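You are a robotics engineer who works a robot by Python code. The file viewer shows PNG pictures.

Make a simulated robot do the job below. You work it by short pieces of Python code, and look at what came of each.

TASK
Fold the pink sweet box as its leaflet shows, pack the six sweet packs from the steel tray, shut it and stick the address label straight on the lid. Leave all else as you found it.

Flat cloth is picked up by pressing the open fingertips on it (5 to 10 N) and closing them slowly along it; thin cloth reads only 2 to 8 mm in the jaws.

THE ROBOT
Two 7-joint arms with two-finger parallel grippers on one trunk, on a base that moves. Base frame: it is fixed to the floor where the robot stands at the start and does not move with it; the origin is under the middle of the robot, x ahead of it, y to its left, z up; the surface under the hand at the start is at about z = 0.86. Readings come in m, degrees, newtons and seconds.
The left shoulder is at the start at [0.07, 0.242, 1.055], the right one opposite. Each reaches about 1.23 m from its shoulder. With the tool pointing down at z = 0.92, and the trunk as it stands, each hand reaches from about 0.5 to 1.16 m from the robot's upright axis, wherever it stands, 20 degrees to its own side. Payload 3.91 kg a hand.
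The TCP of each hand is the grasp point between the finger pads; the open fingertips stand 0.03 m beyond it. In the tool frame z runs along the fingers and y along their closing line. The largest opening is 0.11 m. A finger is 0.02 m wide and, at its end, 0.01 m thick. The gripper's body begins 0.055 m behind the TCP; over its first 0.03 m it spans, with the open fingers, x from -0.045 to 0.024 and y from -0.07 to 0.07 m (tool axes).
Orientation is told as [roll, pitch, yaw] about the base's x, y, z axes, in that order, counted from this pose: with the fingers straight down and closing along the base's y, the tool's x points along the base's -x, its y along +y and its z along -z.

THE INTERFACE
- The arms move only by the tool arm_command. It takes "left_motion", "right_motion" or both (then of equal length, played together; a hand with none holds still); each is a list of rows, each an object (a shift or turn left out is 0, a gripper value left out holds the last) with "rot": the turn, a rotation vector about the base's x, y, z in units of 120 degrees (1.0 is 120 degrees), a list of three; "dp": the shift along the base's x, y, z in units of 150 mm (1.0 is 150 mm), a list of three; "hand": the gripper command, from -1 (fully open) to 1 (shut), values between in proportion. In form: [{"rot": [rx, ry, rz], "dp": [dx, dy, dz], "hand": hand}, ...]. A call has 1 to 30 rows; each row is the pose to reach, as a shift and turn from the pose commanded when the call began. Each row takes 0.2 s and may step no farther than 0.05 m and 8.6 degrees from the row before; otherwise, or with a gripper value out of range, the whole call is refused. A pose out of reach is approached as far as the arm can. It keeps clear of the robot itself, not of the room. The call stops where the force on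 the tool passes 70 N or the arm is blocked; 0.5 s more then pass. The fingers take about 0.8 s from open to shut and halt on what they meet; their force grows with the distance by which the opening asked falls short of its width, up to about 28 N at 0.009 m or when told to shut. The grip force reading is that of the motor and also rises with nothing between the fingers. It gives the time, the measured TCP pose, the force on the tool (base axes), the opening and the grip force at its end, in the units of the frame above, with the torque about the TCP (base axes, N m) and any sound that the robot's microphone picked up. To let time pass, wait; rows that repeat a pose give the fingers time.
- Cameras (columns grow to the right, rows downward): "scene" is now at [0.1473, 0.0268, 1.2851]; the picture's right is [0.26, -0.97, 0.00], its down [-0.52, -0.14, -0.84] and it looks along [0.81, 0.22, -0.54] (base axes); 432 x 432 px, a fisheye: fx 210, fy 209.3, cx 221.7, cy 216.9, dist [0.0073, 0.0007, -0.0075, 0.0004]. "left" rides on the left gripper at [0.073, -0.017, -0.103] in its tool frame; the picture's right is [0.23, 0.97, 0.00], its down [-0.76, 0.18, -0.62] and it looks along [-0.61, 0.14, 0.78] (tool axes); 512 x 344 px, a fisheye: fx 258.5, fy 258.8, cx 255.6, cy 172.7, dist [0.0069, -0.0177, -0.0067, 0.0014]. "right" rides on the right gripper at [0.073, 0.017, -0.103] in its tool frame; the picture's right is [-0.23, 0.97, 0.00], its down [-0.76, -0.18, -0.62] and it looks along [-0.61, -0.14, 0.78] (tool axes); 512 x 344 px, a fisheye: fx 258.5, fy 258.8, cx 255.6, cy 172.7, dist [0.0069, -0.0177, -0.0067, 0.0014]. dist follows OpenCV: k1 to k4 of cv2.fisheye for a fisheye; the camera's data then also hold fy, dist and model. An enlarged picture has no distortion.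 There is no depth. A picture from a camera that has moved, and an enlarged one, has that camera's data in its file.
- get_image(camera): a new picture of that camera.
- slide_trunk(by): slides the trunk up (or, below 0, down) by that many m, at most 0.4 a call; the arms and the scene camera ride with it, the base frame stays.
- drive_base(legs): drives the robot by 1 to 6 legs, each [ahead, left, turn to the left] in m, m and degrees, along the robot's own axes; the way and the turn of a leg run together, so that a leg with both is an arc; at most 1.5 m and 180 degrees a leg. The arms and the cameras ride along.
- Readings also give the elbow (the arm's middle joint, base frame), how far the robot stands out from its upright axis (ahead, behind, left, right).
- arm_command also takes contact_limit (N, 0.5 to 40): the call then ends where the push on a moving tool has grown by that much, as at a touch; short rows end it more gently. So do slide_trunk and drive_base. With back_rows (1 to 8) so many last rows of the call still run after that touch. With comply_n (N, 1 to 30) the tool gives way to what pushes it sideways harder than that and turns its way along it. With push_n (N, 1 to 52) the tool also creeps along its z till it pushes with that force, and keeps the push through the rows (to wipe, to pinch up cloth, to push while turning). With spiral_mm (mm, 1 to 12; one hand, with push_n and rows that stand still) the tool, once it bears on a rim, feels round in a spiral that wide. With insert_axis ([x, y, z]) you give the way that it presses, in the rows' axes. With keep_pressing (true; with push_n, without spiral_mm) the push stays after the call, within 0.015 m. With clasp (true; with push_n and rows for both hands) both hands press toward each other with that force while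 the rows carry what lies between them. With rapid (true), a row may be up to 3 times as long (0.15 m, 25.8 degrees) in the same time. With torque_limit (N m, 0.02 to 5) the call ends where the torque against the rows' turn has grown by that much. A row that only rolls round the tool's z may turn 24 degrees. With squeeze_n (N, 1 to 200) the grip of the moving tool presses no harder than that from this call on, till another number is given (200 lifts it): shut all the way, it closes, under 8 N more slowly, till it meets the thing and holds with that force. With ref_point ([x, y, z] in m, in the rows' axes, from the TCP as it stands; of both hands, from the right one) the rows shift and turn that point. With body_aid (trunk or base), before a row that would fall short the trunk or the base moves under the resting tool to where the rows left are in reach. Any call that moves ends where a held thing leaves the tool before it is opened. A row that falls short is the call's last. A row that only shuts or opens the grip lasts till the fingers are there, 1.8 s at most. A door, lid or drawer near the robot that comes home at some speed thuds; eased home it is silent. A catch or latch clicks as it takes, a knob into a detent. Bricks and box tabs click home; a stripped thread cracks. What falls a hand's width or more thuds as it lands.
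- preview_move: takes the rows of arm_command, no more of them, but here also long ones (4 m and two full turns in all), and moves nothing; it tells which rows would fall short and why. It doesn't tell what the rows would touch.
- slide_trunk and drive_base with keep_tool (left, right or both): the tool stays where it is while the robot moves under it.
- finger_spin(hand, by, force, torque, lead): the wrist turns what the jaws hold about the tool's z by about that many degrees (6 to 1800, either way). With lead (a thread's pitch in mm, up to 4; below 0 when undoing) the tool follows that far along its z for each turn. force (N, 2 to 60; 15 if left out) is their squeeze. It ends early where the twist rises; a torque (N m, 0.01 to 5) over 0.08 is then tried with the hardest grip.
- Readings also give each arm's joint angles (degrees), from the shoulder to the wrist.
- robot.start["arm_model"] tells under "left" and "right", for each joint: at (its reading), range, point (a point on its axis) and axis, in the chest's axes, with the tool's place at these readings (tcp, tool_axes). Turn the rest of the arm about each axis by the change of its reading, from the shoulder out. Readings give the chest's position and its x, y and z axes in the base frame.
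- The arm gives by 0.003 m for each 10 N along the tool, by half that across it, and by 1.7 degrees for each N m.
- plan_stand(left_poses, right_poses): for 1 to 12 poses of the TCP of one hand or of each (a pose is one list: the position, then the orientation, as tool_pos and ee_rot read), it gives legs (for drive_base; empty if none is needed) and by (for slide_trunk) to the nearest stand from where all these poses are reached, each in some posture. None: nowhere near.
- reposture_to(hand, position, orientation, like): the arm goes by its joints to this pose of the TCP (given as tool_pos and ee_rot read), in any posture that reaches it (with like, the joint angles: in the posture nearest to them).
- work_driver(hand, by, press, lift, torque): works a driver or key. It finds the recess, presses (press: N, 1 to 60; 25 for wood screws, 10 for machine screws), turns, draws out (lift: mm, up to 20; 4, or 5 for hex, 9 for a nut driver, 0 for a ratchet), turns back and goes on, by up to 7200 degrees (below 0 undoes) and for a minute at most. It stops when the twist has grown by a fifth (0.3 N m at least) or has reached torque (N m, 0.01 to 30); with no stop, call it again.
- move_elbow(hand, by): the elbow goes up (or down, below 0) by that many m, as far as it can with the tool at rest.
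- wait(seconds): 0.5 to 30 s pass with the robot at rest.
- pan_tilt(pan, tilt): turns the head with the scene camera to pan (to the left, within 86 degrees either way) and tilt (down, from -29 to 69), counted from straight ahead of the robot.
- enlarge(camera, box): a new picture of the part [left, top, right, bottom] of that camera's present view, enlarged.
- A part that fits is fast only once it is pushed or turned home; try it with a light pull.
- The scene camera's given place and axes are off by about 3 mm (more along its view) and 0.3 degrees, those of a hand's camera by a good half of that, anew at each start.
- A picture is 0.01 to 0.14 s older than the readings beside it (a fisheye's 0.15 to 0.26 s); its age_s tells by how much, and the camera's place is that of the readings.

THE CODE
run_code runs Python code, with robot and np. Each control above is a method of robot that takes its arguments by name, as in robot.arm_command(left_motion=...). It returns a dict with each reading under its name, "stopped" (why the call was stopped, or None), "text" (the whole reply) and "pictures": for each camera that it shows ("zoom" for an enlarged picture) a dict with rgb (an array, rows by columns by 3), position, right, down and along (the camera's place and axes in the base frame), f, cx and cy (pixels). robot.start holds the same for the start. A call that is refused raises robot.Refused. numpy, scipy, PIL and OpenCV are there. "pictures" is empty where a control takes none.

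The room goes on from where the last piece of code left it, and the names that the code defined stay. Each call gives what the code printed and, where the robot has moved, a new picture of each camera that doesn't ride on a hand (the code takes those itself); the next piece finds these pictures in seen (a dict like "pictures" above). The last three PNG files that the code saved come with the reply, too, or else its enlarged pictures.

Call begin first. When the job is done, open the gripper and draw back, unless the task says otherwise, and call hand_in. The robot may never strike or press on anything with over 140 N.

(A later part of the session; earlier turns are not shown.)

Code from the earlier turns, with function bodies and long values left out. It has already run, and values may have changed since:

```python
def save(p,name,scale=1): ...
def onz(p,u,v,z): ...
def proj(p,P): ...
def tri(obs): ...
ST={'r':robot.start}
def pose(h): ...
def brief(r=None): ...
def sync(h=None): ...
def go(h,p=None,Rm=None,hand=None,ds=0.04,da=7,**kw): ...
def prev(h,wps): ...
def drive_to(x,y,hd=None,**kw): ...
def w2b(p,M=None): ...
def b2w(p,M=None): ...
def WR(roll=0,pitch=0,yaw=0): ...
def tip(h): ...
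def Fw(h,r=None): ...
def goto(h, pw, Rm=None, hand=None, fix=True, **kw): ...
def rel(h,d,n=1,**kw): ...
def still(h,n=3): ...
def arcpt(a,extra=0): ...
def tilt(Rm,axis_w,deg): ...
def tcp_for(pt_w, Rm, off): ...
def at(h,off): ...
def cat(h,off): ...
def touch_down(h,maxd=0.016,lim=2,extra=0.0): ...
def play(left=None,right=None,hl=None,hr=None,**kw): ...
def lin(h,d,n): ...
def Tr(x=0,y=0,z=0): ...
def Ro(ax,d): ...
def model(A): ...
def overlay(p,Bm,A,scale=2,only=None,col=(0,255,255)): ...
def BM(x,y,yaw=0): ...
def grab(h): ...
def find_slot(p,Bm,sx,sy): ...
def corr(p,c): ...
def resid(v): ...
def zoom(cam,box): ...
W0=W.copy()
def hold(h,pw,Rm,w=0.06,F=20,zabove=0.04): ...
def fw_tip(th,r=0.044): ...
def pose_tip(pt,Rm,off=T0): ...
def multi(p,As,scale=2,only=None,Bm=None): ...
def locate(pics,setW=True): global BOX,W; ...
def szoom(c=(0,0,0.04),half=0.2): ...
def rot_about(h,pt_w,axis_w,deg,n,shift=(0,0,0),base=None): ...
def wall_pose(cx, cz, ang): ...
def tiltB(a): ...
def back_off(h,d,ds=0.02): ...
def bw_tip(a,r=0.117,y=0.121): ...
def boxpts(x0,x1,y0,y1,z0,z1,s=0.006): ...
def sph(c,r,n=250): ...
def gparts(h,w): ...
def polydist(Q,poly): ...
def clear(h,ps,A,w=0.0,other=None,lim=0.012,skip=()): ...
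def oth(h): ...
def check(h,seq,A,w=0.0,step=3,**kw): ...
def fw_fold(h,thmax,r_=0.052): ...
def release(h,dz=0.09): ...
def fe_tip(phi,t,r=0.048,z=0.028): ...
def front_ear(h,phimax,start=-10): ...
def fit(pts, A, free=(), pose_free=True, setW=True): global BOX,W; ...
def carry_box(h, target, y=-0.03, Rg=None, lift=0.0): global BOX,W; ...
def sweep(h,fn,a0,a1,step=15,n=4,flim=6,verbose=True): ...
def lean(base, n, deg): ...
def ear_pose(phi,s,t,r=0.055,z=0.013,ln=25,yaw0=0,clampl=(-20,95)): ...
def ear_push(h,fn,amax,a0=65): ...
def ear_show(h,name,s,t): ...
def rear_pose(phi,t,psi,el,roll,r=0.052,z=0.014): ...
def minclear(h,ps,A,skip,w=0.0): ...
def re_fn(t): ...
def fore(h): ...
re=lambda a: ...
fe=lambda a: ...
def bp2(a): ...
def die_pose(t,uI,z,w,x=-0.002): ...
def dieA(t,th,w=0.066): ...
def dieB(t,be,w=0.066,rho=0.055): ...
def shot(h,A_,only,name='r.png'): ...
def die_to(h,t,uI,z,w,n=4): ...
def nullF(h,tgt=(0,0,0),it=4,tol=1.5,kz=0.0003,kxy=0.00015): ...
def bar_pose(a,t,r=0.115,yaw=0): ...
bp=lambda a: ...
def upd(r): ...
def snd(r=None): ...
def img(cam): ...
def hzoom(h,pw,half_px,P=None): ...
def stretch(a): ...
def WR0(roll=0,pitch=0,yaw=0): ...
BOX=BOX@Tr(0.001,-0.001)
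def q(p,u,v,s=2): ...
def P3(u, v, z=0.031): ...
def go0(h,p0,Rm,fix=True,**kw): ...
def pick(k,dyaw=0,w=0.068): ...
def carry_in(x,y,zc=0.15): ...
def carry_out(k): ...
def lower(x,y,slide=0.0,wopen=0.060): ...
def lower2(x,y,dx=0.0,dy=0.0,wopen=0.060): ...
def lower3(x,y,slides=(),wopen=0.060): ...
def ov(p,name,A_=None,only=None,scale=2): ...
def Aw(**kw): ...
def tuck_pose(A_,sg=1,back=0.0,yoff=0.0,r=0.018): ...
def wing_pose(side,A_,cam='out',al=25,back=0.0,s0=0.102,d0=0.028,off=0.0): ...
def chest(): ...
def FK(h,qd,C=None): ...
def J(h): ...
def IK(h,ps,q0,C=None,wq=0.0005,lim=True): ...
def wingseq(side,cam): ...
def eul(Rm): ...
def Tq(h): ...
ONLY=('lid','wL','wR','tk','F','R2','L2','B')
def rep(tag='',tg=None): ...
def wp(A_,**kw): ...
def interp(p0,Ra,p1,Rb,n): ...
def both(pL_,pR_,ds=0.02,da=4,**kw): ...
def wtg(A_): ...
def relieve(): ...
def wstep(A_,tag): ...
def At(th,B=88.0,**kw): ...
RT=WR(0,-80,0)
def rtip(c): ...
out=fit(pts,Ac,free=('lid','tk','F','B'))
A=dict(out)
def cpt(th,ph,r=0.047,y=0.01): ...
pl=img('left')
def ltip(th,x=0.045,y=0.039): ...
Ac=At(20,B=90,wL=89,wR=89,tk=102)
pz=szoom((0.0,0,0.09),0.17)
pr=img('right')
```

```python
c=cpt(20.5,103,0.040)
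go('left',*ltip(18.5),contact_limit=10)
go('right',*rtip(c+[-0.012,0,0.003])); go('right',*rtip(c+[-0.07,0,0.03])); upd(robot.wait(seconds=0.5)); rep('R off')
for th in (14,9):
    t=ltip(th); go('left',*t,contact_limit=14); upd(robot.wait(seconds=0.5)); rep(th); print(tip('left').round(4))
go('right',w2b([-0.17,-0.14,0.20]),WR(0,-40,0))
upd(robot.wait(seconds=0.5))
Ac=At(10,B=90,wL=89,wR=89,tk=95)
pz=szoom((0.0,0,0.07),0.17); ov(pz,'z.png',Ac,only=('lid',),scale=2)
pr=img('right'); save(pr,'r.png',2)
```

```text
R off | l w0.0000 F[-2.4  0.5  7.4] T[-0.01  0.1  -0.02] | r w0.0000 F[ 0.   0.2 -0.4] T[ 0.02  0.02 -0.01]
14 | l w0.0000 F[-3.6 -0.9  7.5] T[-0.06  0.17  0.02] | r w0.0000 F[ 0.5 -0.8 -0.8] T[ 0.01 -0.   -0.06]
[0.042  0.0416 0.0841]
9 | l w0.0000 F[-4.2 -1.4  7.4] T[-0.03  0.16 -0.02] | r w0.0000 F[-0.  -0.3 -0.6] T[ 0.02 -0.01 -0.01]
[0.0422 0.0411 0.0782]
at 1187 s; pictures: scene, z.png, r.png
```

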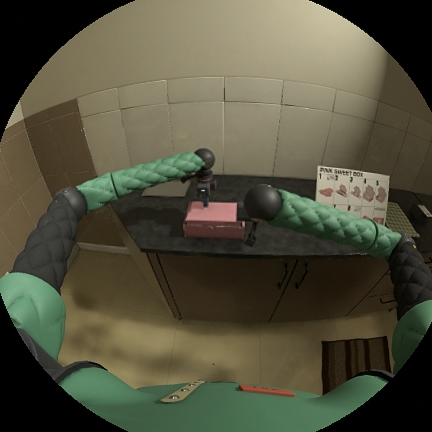

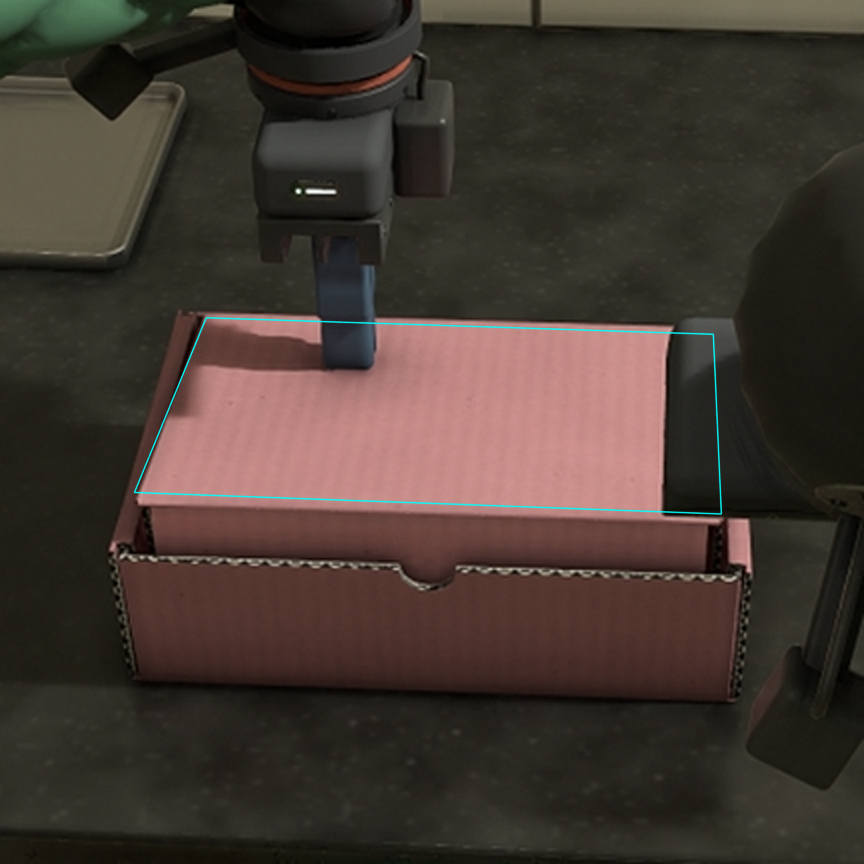

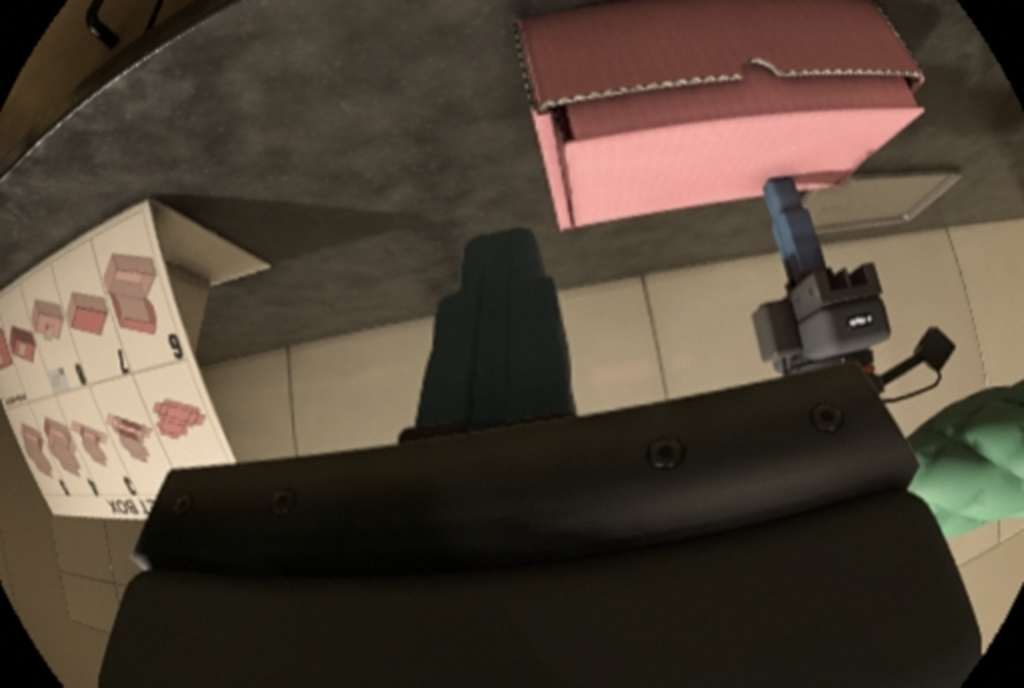

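```python
RP=WR(0,-30,0)
def rp(c):
    Rb=BOX[:3,:3].T@RP
    return w2b(np.array(c)-Rb[:,0]*0.009-Rb[:,2]*0.03),RP
go('right',*rp([-0.075,-0.05,0.135])); goto('right',b2w(rp([-0.055,-0.045,0.102])[0]),RP)
for zc in (0.088,0.080,0.075,0.072,0.069):
    t=rp([-0.056,-0.045,zc]); go('right',*t,contact_limit=8); s_=ST['r']['stopped']; upd(robot.wait(seconds=0.5)); rep(zc); print('err',((BOX[:3,:3].T@(pose('right')[0]-t[0]))*1000).round(1))
    if s_ or Fw('right')[2]>9: break
Ac=At(0,B=90,wL=89,wR=89,tk=88)
pz=szoom((0.0,0,0.07),0.17); ov(pz,'z.png',Ac,only=('lid',),scale=2)
pr=img('right'); save(pr,'r.png',2)
```

```text
0.088 | l w0.0000 F[-1.3 -0.9  0.6] T[-0.05  0.06  0.01] | r w0.0000 F[-0.9 -0.2  0.6] T[ 0.    0.02 -0.02]
err [ 0.6 -0.7  0.5]
0.08 | l w0.0000 F[0.7 0.7 0.5] T[-0.05 -0.01  0.  ] | r w0.0000 F[0.4 0.5 1.5] T[ 0.03 -0.02 -0.01]
err [-0.1 -2.  -0.6]
0.075 | l w0.0000 F[0.1 0.3 0.5] T[ 0.03  0.04 -0.03] | r w0.0000 F[-0.9  0.4  0.8] T[-0.01 -0.01 -0.01]
err [ 1.  -1.4 -0.6]
0.072 | l w0.0000 F[-0.1  1.  -0.1] T[ 0.02 -0.    0.01] | r w0.0000 F[-0.2 -1.3  2. ] T[-0.04 -0.02 -0.02]
err [ 1.  -1.7  0. ]
0.069 | l w0.0000 F[-0.1 -0.2  0.2] T[ 0.01 -0.01  0.02] | r w0.0000 F[-1.2  1.1  0.9] T[ 0.08 -0.    0.  ]
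err [ 0.5 -2.5 -0.1]
at 1196 s; pictures: scene, z.png, r.png
```

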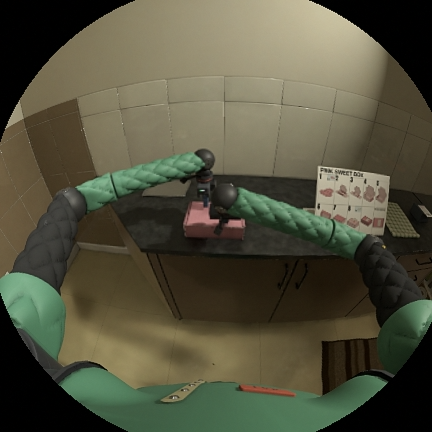

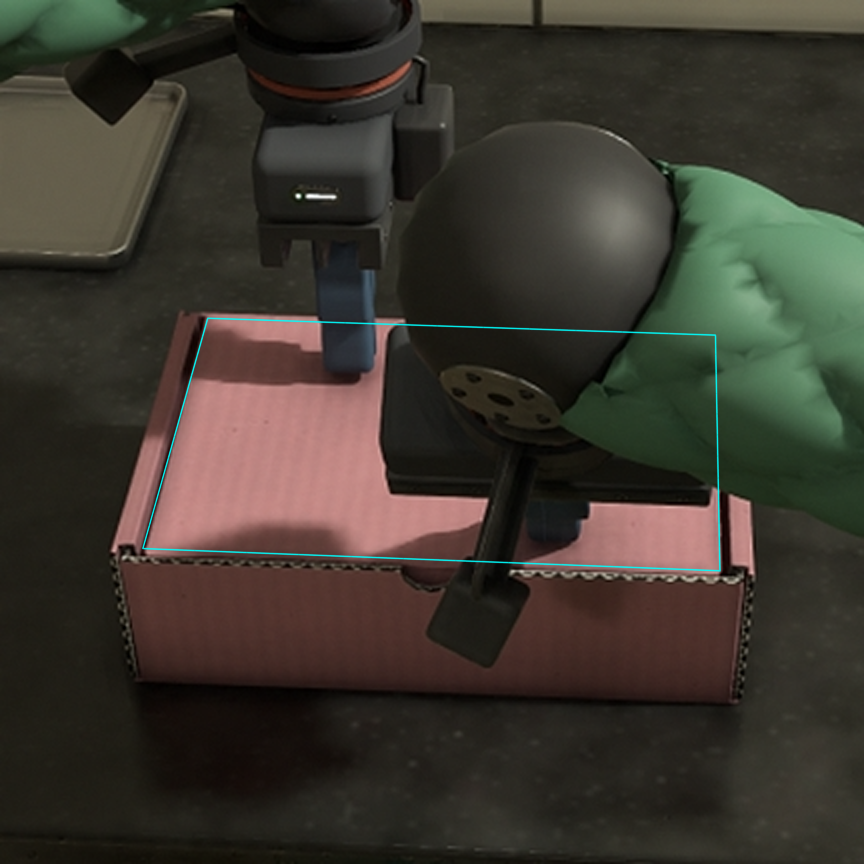

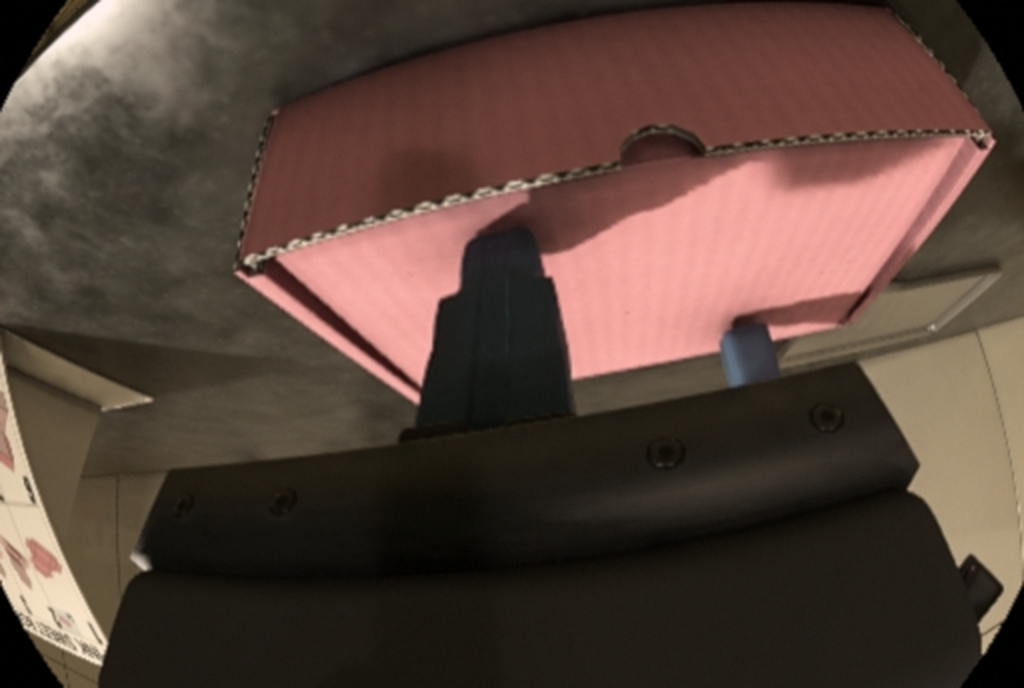

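```python
t=rp([-0.056,-0.045,0.063]); go('right',*t,contact_limit=3.5); print(ST['r']['stopped']); upd(robot.wait(seconds=1.0)); rep('home'); print(tip('right').round(4))
rel('left',[0,0,0.04]); go('left',w2b([0.0,0.20,0.20]),WR(0,0,-45))
go('right',*rp([-0.056,-0.045,0.085])); go('right',*rp([-0.075,-0.15,0.16]))
upd(robot.wait(seconds=1.0))
pz0=szoom((0.0,0,0.05),0.16); ov(pz0,'z0.png',Ac,only=('lid',),scale=2)
upd(robot.wait(seconds=15))
pz=szoom((0.0,0,0.05),0.16); ov(pz,'z.png',Ac,only=('lid',),scale=2)
pr=img('right'); ov(pr,'r.png',Ac,only=('lid',))
```

```text
STOP: stopped in row 1 (right hand): the force on the tool changed by as much as 
stopped in row 1 (right hand): the force on the tool changed by as much as was asked; the commanded pose now lies on the row's line, as far along as the tool got
home | l w0.0000 F[-0.2 -0.2  0.3] T[ 0.01 -0.   -0.01] | r w0.0000 F[ 0.2 -0.9  1. ] T[ 0.    0.   -0.01]
[-0.0474 -0.0475  0.0723]
at 1220 s; pictures: scene, z0.png, z.png, r.png
```

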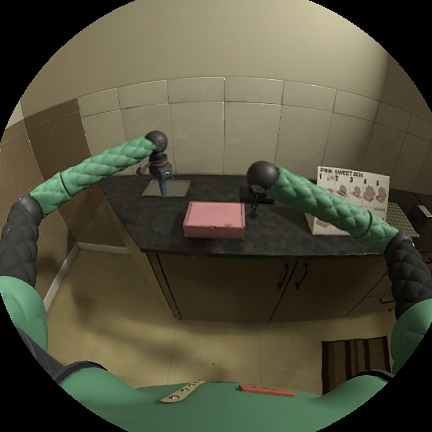

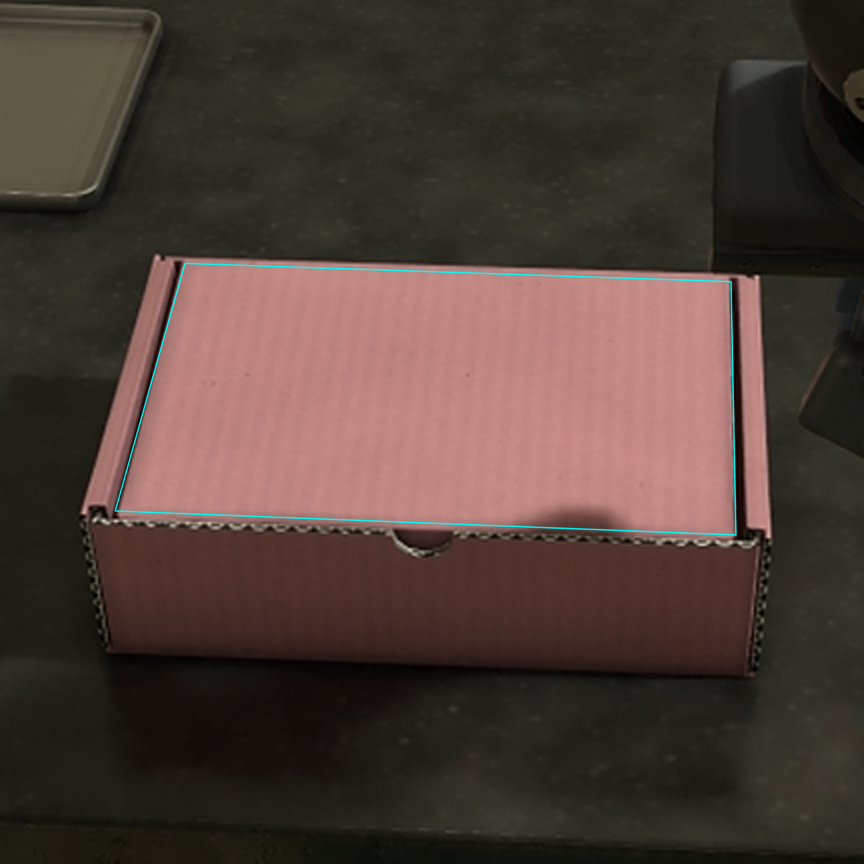

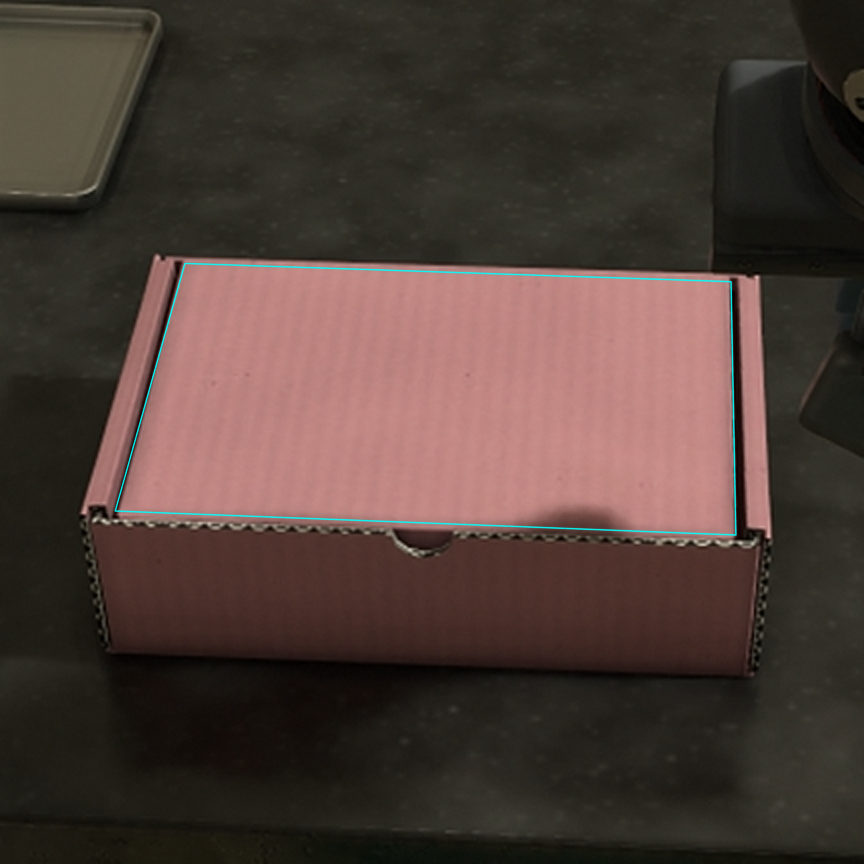

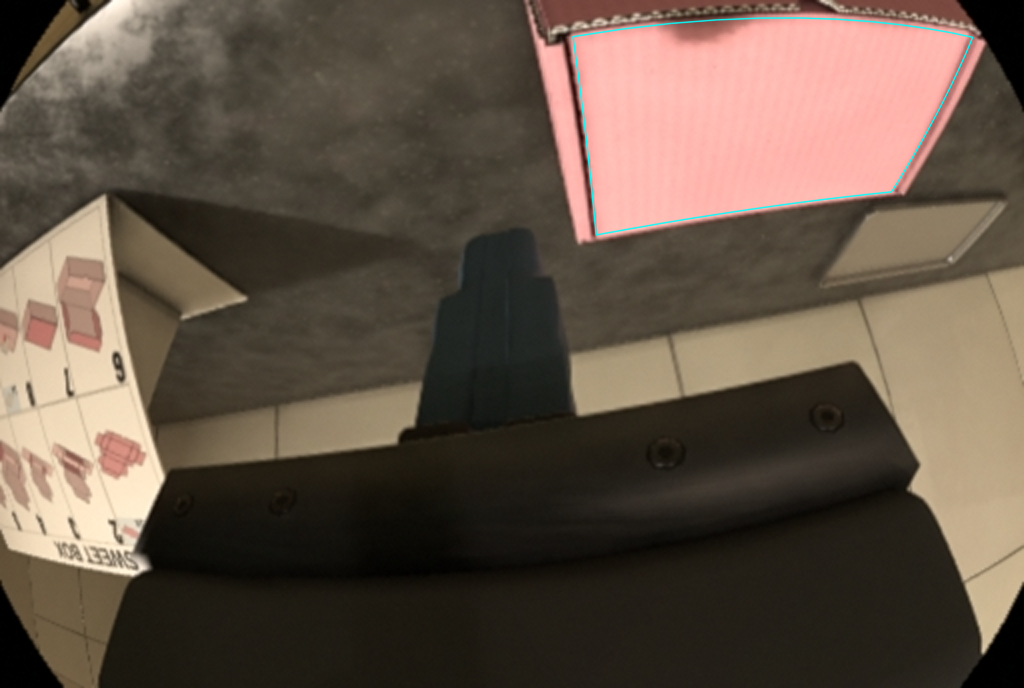

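```python
A=dict(Ac)
both((w2b([-0.17,0.10,0.32]),WR()),(w2b([-0.17,-0.26,0.32]),WR()),ds=0.04,da=7)
upd(robot.pan_tilt(pan=-50,tilt=35)); upd(robot.wait(seconds=0.5)); brief(); print(ST['r']['stands out'])
ps=img('scene'); save(ps,'s.png',3)
```

```text
L pos [0.3619 1.0274 1.1805] rot [0.1 0.1 7.7] F [ 0.4 -0.5 -0.9] w 0.0 g 21.1 J [  87   49  -74  120   95 -103   71] elb [0.1  1.44 1.26]
R pos [0.4078 0.6694 1.1807] rot [ 0.2 -0.4  7.6] F [ 0.1  0.4 -0.4] w 0.0 g 20.9 J [  85   49  -71  120   94 -104   71] elb [0.27 0.2  1.25]
base [-0.2614, 0.7607, 7.6] chest [-0.252  0.765  1.269] stopped None clock 1224.7
[0.711, 0.27, 0.715, 0.716]
at 1225 s; pictures: scene, s.png
```

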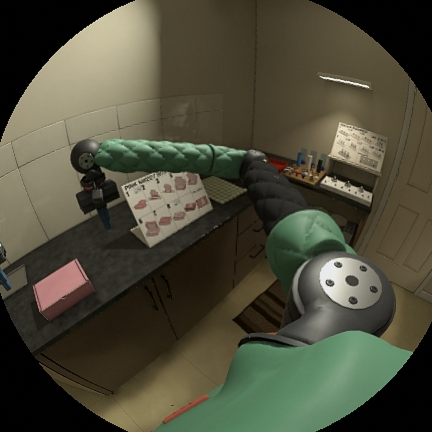

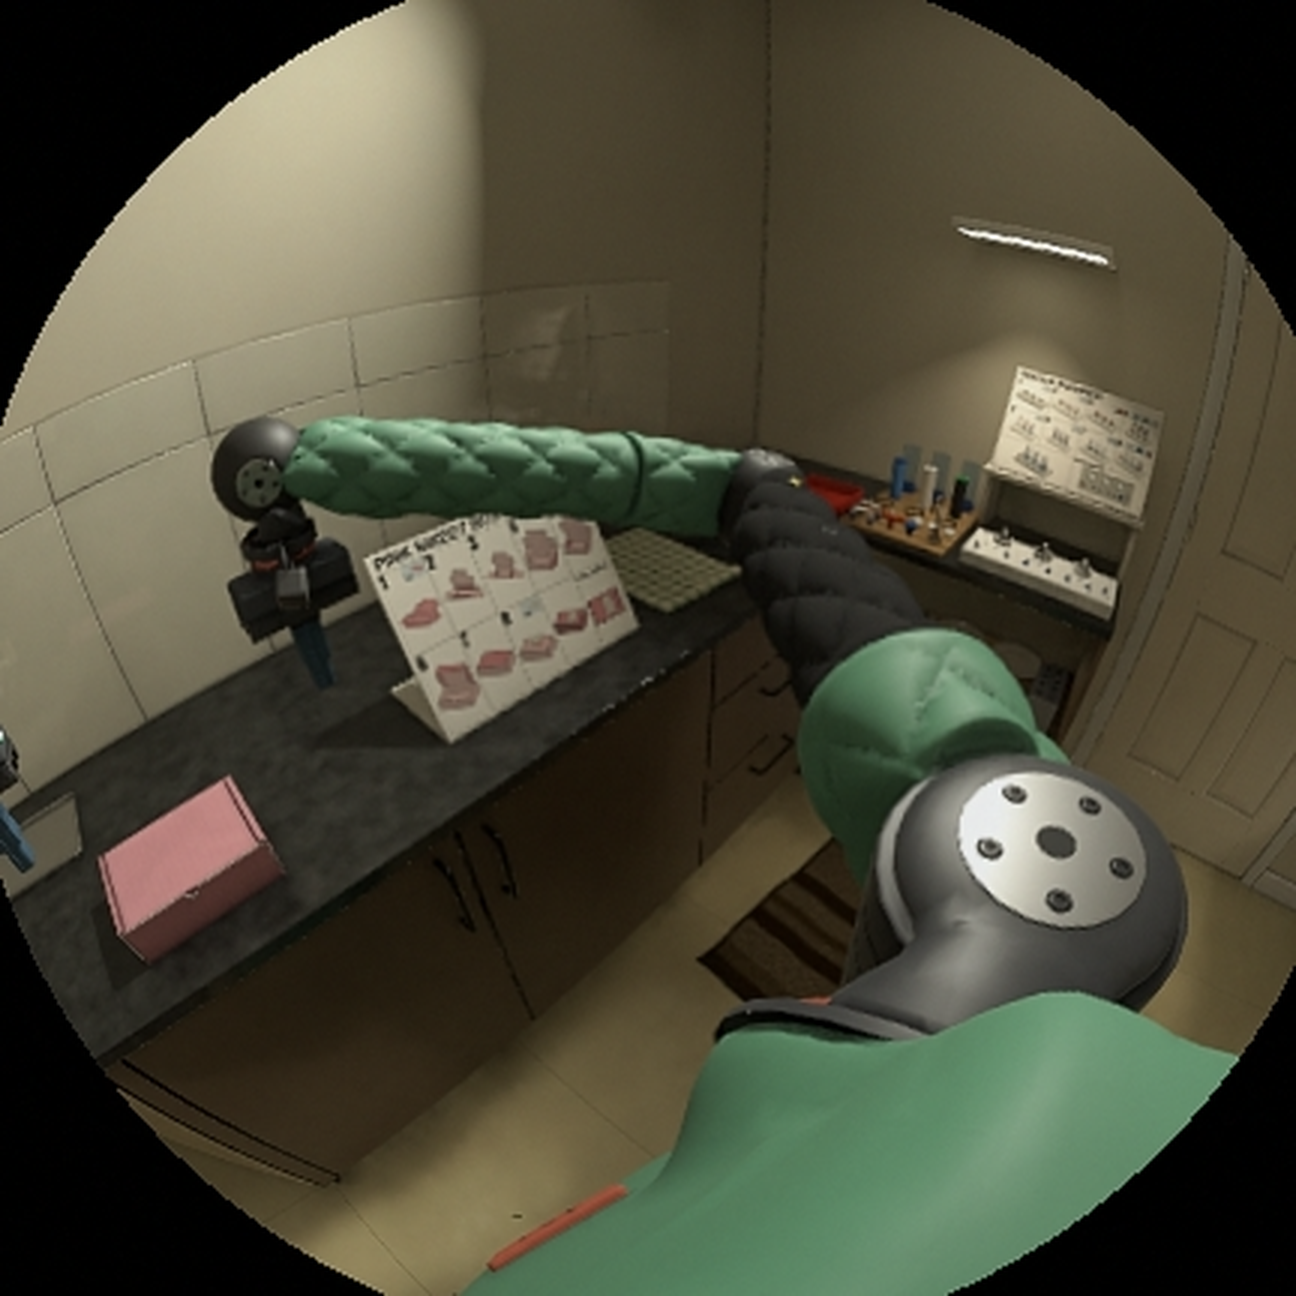

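```python
def W0z(p,u,v,s,z):
    P=onz(p,(u+0.5)/s-0.5,(v+0.5)/s-0.5,z); return P
for nm,(u,v,z) in dict(doorL=(1100,795,0),doorR=(1250,880,0),rug=(698,958,0),rug2=(835,842,0),benchR=(1110,628,0.86),benchF=(860,545,0.86),cab=(335,1182,0),cab2=(700,865,0),leafL=(448,742,0.86),leafR=(640,627,0.86),cloth=(668,612,0.86),cloth2=(738,570,0.86)).items():
    try:
        P=W0z(ps,u,v,3,z); print(nm,np.round(P,3),b2w(P,W0).round(3))
    except Exception as e: print(nm,e)
save(robot.start['pictures']['scene'],'s0.png',2)
```

```text
doorL [-0.27  -1.281  0.   ] [-1.108 -2.053 -0.86 ]
doorR [-0.995 -1.32   0.   ] [-1.832 -1.999 -0.86 ]
rug [0.373 0.14  0.   ] [-0.287 -0.727 -0.86 ]
rug2 [ 0.366 -0.425  0.   ] [-0.367 -1.287 -0.86 ]
benchR [-0.062 -0.708  0.86 ] [-0.828 -1.513  0.   ]
benchF [ 0.56  -0.553  0.86 ] [-0.191 -1.439  0.   ]
cab [0.401 1.218 0.   ] [-0.121  0.338 -0.86 ]
cab2 [ 0.588 -0.074 -0.   ] [-0.101 -0.967 -0.86 ]
leafL [0.579 0.513 0.86 ] [-0.035 -0.384  0.   ]
leafR [0.629 0.09  0.86 ] [-0.04 -0.81  0.  ]
cloth [0.634 0.015 0.86 ] [-0.045 -0.885  0.   ]
cloth2 [ 0.664 -0.218  0.86 ] [-0.045 -1.12   0.   ]
at 1225 s; pictures: s0.png
```

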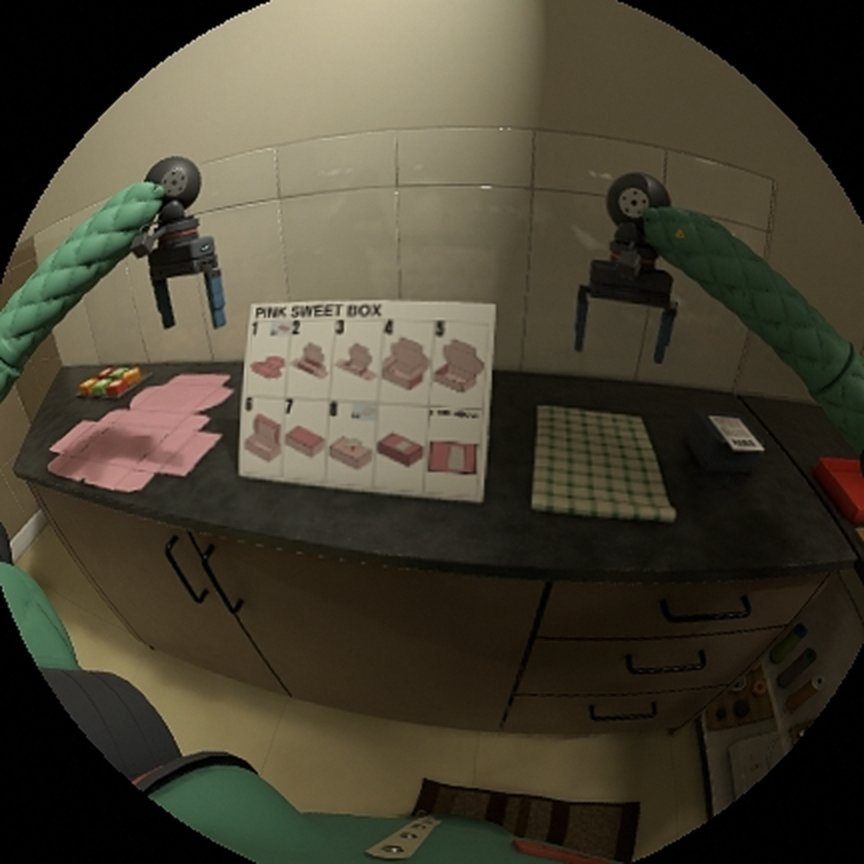

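```python
drive_to(-0.20,0.20,7.4); sync('left'); sync('right')
upd(robot.pan_tilt(pan=-22,tilt=32)); upd(robot.wait(seconds=0.5)); brief()
ps=img('scene'); save(ps,'s.png',2)
def sz(Pb,half,name=None,scale=2):
    p=img('scene'); uv=np.array(proj(p,np.array(Pb))).ravel()[:2]
    b=[uv[0]-half,uv[1]-half,uv[0]+half,uv[1]+half]
    z=zoom('scene',[int(round(v)) for v in b])
    if name: save(z,name,scale)
    return z
zleaf=sz(w2b([-0.0,-0.76,0.07],W0),20,'z1.png',3)
zd=sz([0.85,-0.40,0.92],28,'z2.png',3)
```

```text
L pos [0.423  0.4799 1.1808] rot [0.2 0.1 8.2] F [-0.1  0.6  0. ] w 0.0 g 20.8 J [  87   49  -74  120   95 -103   71] elb [0.16 0.9  1.26]
R pos [0.4728 0.1227 1.1809] rot [ 0.2 -0.3  8.1] F [-0.2  0.3 -0.3] w 0.0 g 20.8 J [  85   49  -71  120   94 -104   71] elb [ 0.34 -0.35  1.25]
base [-0.1999, 0.2086, 8.0] chest [-0.188  0.213  1.268] stopped None clock 1230.2
at 1230 s; pictures: scene, s.png, z1.png, z2.png
```

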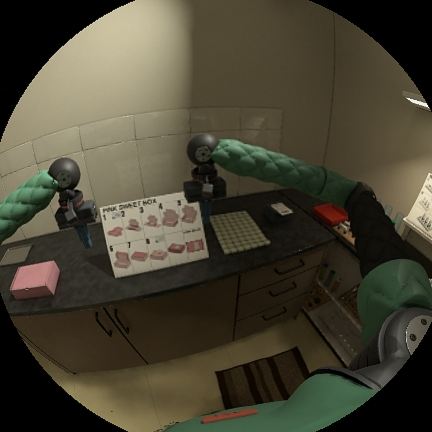

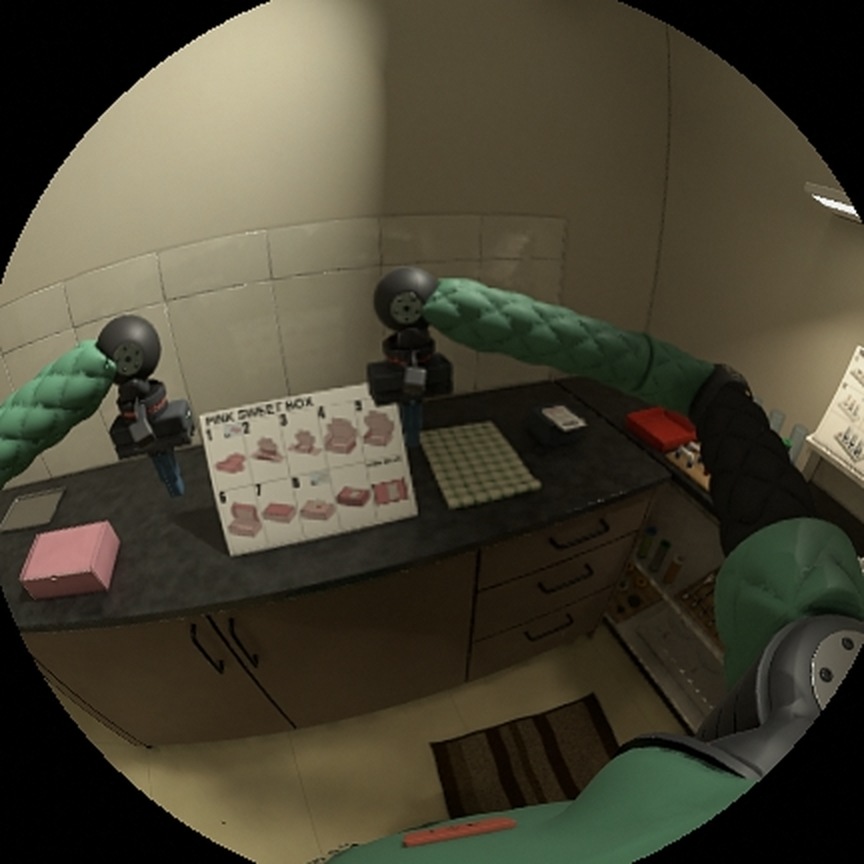

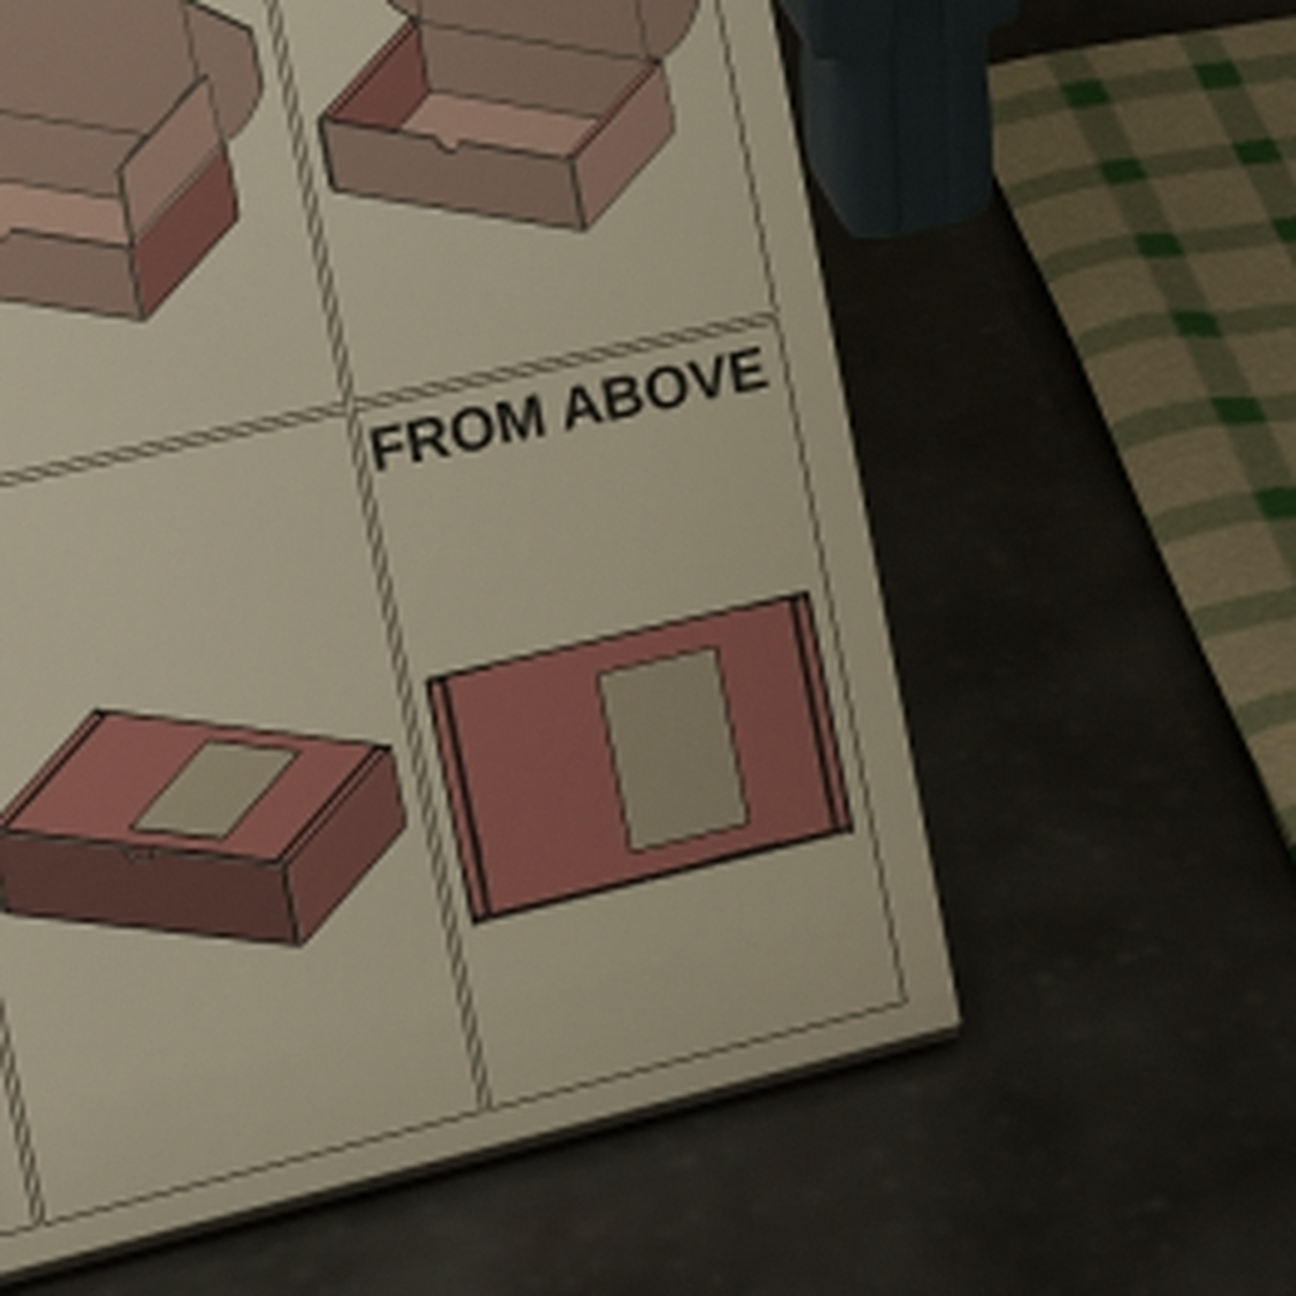

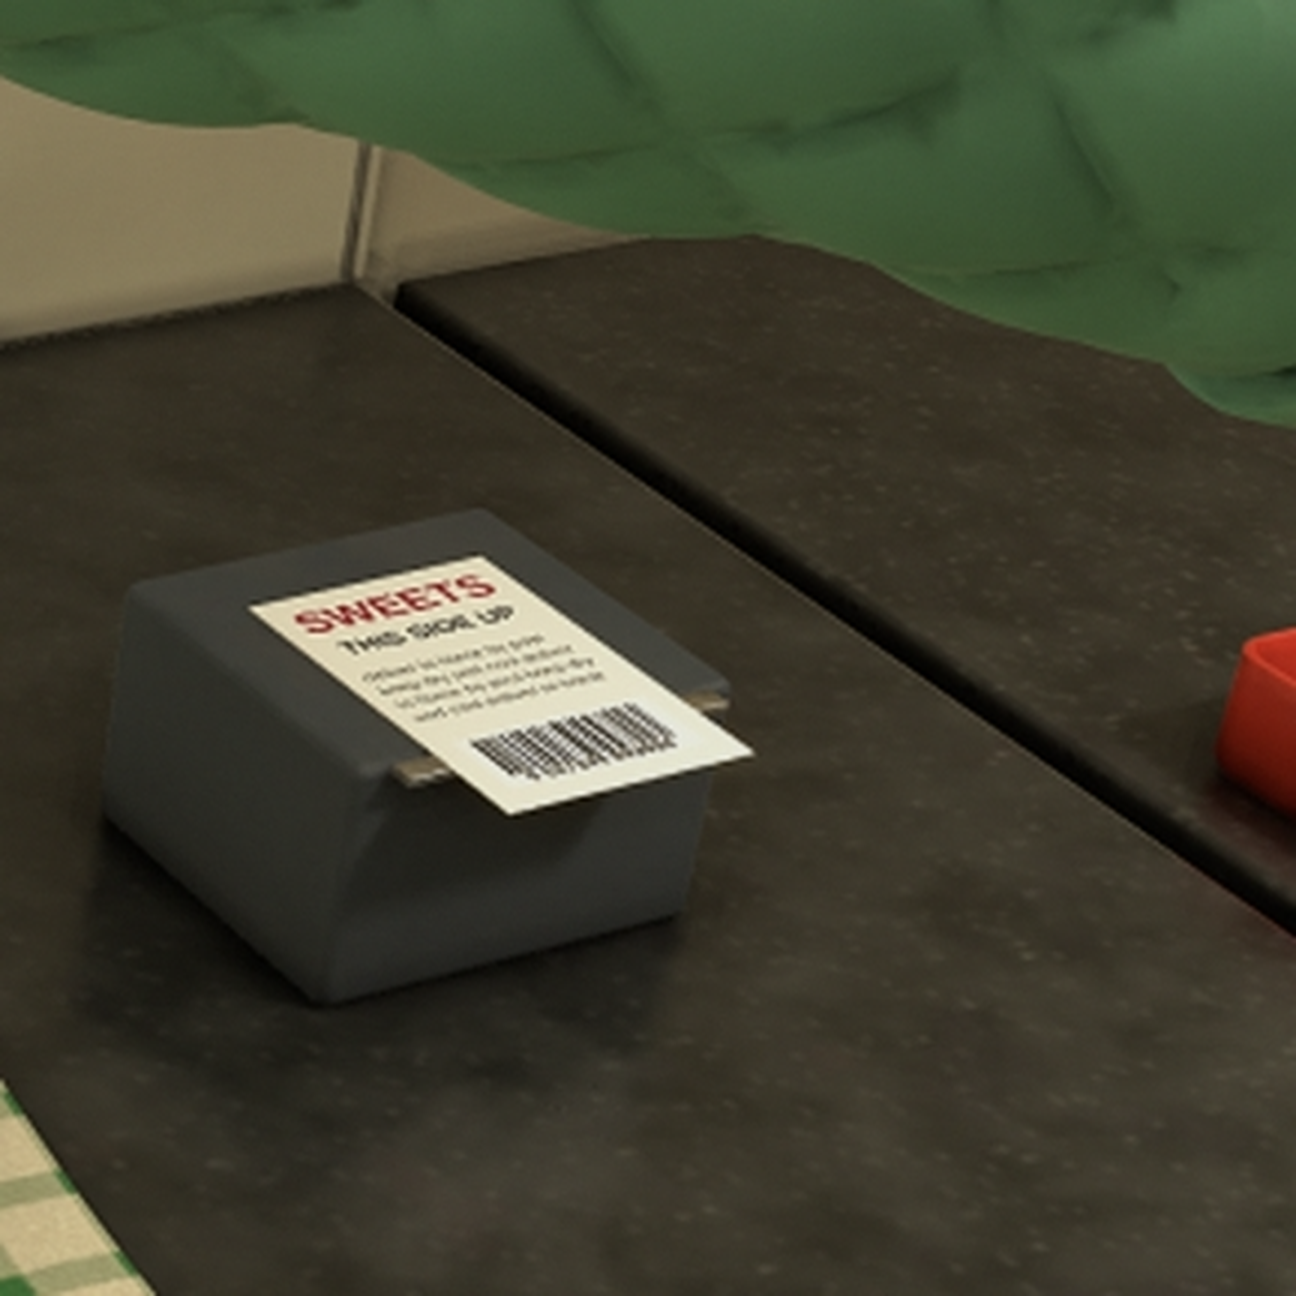

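```python
import cv2
Hm=cv2.getPerspectiveTransform(np.float32([[428,679],[807,591],[853,830],[474,923]]),np.float32([[0.078,0.122],[0.078,-0.122],[-0.078,-0.122],[-0.078,0.122]]))
Lc=cv2.perspectiveTransform(np.float32([[[598,675],[716,645],[750,822],[631,854]]]),Hm)[0]; print(Lc.round(4),Lc.mean(0).round(4))
for zz in (0.92,0.93,0.94):
    print(zz,[b2w(W0z(zd,u,v,3,zz),W0)[:2].round(4).tolist() for (u,v) in ((249,607),(482,557),(754,753),(510,815))])
print('base of dispenser',[b2w(W0z(zd,u,v,3,0.86),W0)[:2].round(4).tolist() for (u,v) in ((103,815),(322,1005),(682,915))])
wps=[(w2b([-0.15,-1.1,0.32],W0),WR0()),(w2b([0.10,-1.28,0.25],W0),WR0())]
print(prev('right',wps))
```

```text
[[ 0.056   0.0179]
 [ 0.0575 -0.0586]
 [-0.0574 -0.0587]
 [-0.0593  0.0185]] [-0.0008 -0.0202]
0.92 [[0.178, -1.2516], [0.1797, -1.3292], [0.063, -1.3327], [0.0597, -1.2546]]
0.93 [[0.1629, -1.2406], [0.1646, -1.3169], [0.0499, -1.3203], [0.0466, -1.2436]]
0.94 [[0.1479, -1.2297], [0.1495, -1.3046], [0.0368, -1.308], [0.0336, -1.2325]]
base of dispenser [[0.1788, -1.2131], [0.0752, -1.218], [0.0776, -1.334]]
every row is in reach
at 1230 s; pictures: scene
```

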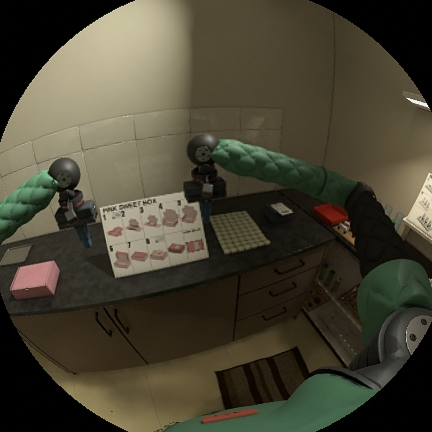

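```python
go('right',*wps[0],hand=-1); go0('right',[0.06,-1.28,0.20],WR0())
upd(robot.wait(seconds=0.5)); brief()
pr1=img('right'); save(pr1,'r.png',2)
zr1=zoom('right',[160,20,360,220]); save(zr1,'r1.png',2)
```

```text
L pos [0.4219 0.4792 1.1818] rot [0.2 0.1 8.2] F [ 0.2 -0.2 -0.8] w 0.0 g 20.9 J [  87   49  -74  120   95 -103   71] elb [0.16 0.9  1.26]
R pos [ 0.7883 -0.3646  1.0608] rot [-0.2  0.2  7.5] F [-1.2  0.3 -0.6] w 0.1098 g 0.0 J [ 77  57 -67  60  78 -96   2] elb [ 0.28 -0.41  1.21]
base [-0.1999, 0.2086, 8.0] chest [-0.188  0.21   1.272] stopped None clock 1237.0
at 1237 s; pictures: scene, r.png, r1.png
```

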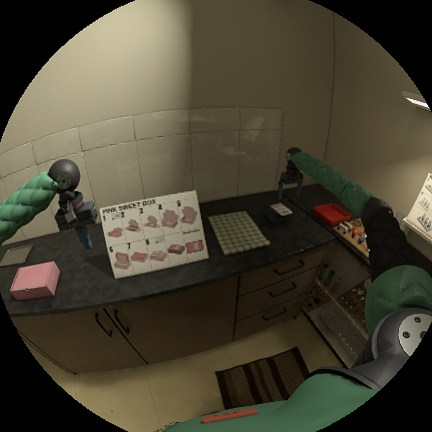

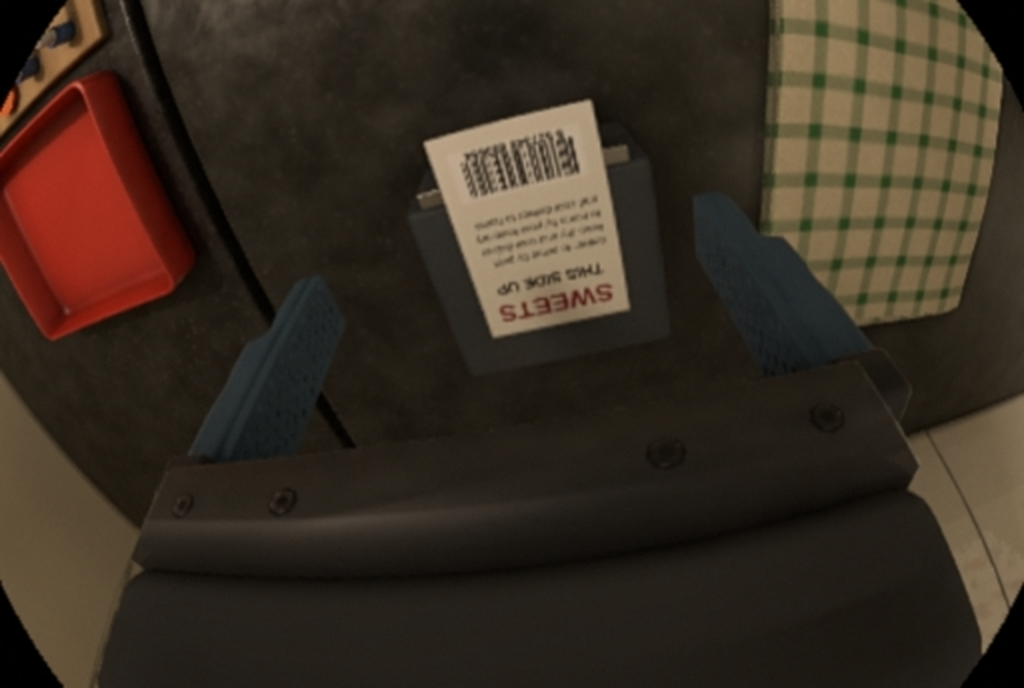

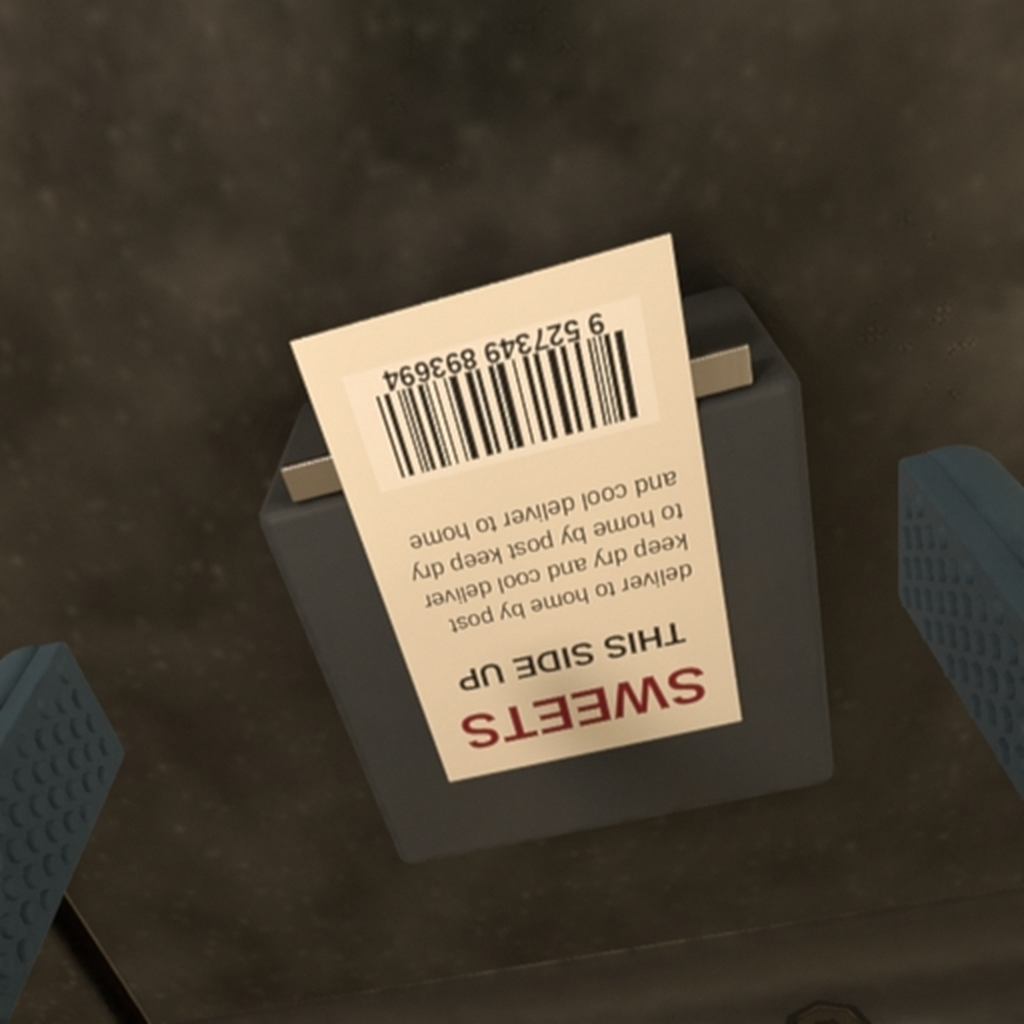

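```python
LB={}
for nm,a,b in (('BL',(249,607),(742,720)),('BR',(482,557),(449,782)),('FR',(754,753),(290,341)),('FL',(510,815),(671,233)),('barL',(408,784),(749,345)),('barR',(729,704),(282,467))):
    o=tri([q(zd,*a,3),q(zr1,*b,2)]); P=o[0] if isinstance(o,tuple) else o
    LB[nm]=b2w(P,W0); print(nm,LB[nm].round(4),o[1:] if isinstance(o,tuple) else '')
d=(LB['BL']+LB['BR']-LB['FL']-LB['FR'])/2; print('len',np.linalg.norm(d),'yaw',np.degrees(np.arctan2(d[1],d[0])),'w',np.linalg.norm(LB['FL']-LB['FR']),np.linalg.norm(LB['BL']-LB['BR']))
print('disp top',[b2w(W0z(zr1,u,v,2,0.931),W0)[:2].round(4).tolist() for (u,v) in ((262,522),(800,392),(833,778),(405,862))])
```

```text
BL [ 0.155  -1.2353  0.0747] ([[0.5, 0.5], [0.6, 0.8]],)
BR [ 0.1583 -1.3123  0.0737] ([[0.6, 0.4], [0.7, 0.7]],)
FR [ 0.0428 -1.3152  0.0748] ([[1.7, 0.3], [2.7, 1.5]],)
FL [ 0.0402 -1.2391  0.0743] ([[1.0, 0.4], [1.5, 1.3]],)
barL [ 0.0648 -1.2259  0.0722] ([[0.9, 0.5], [1.3, 1.2]],)
barR [ 0.0672 -1.326   0.0737] ([[1.3, 0.3], [1.9, 1.1]],)
len 0.1152039829062726 yaw 1.6476964744179337 w 0.07623032667492949 0.07705725580127745
disp top [[0.0786, -1.3361], [0.0765, -1.2166], [0.1815, -1.213], [0.1847, -1.3323]]
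at 1237 s; pictures: none, as the robot has not moved
```

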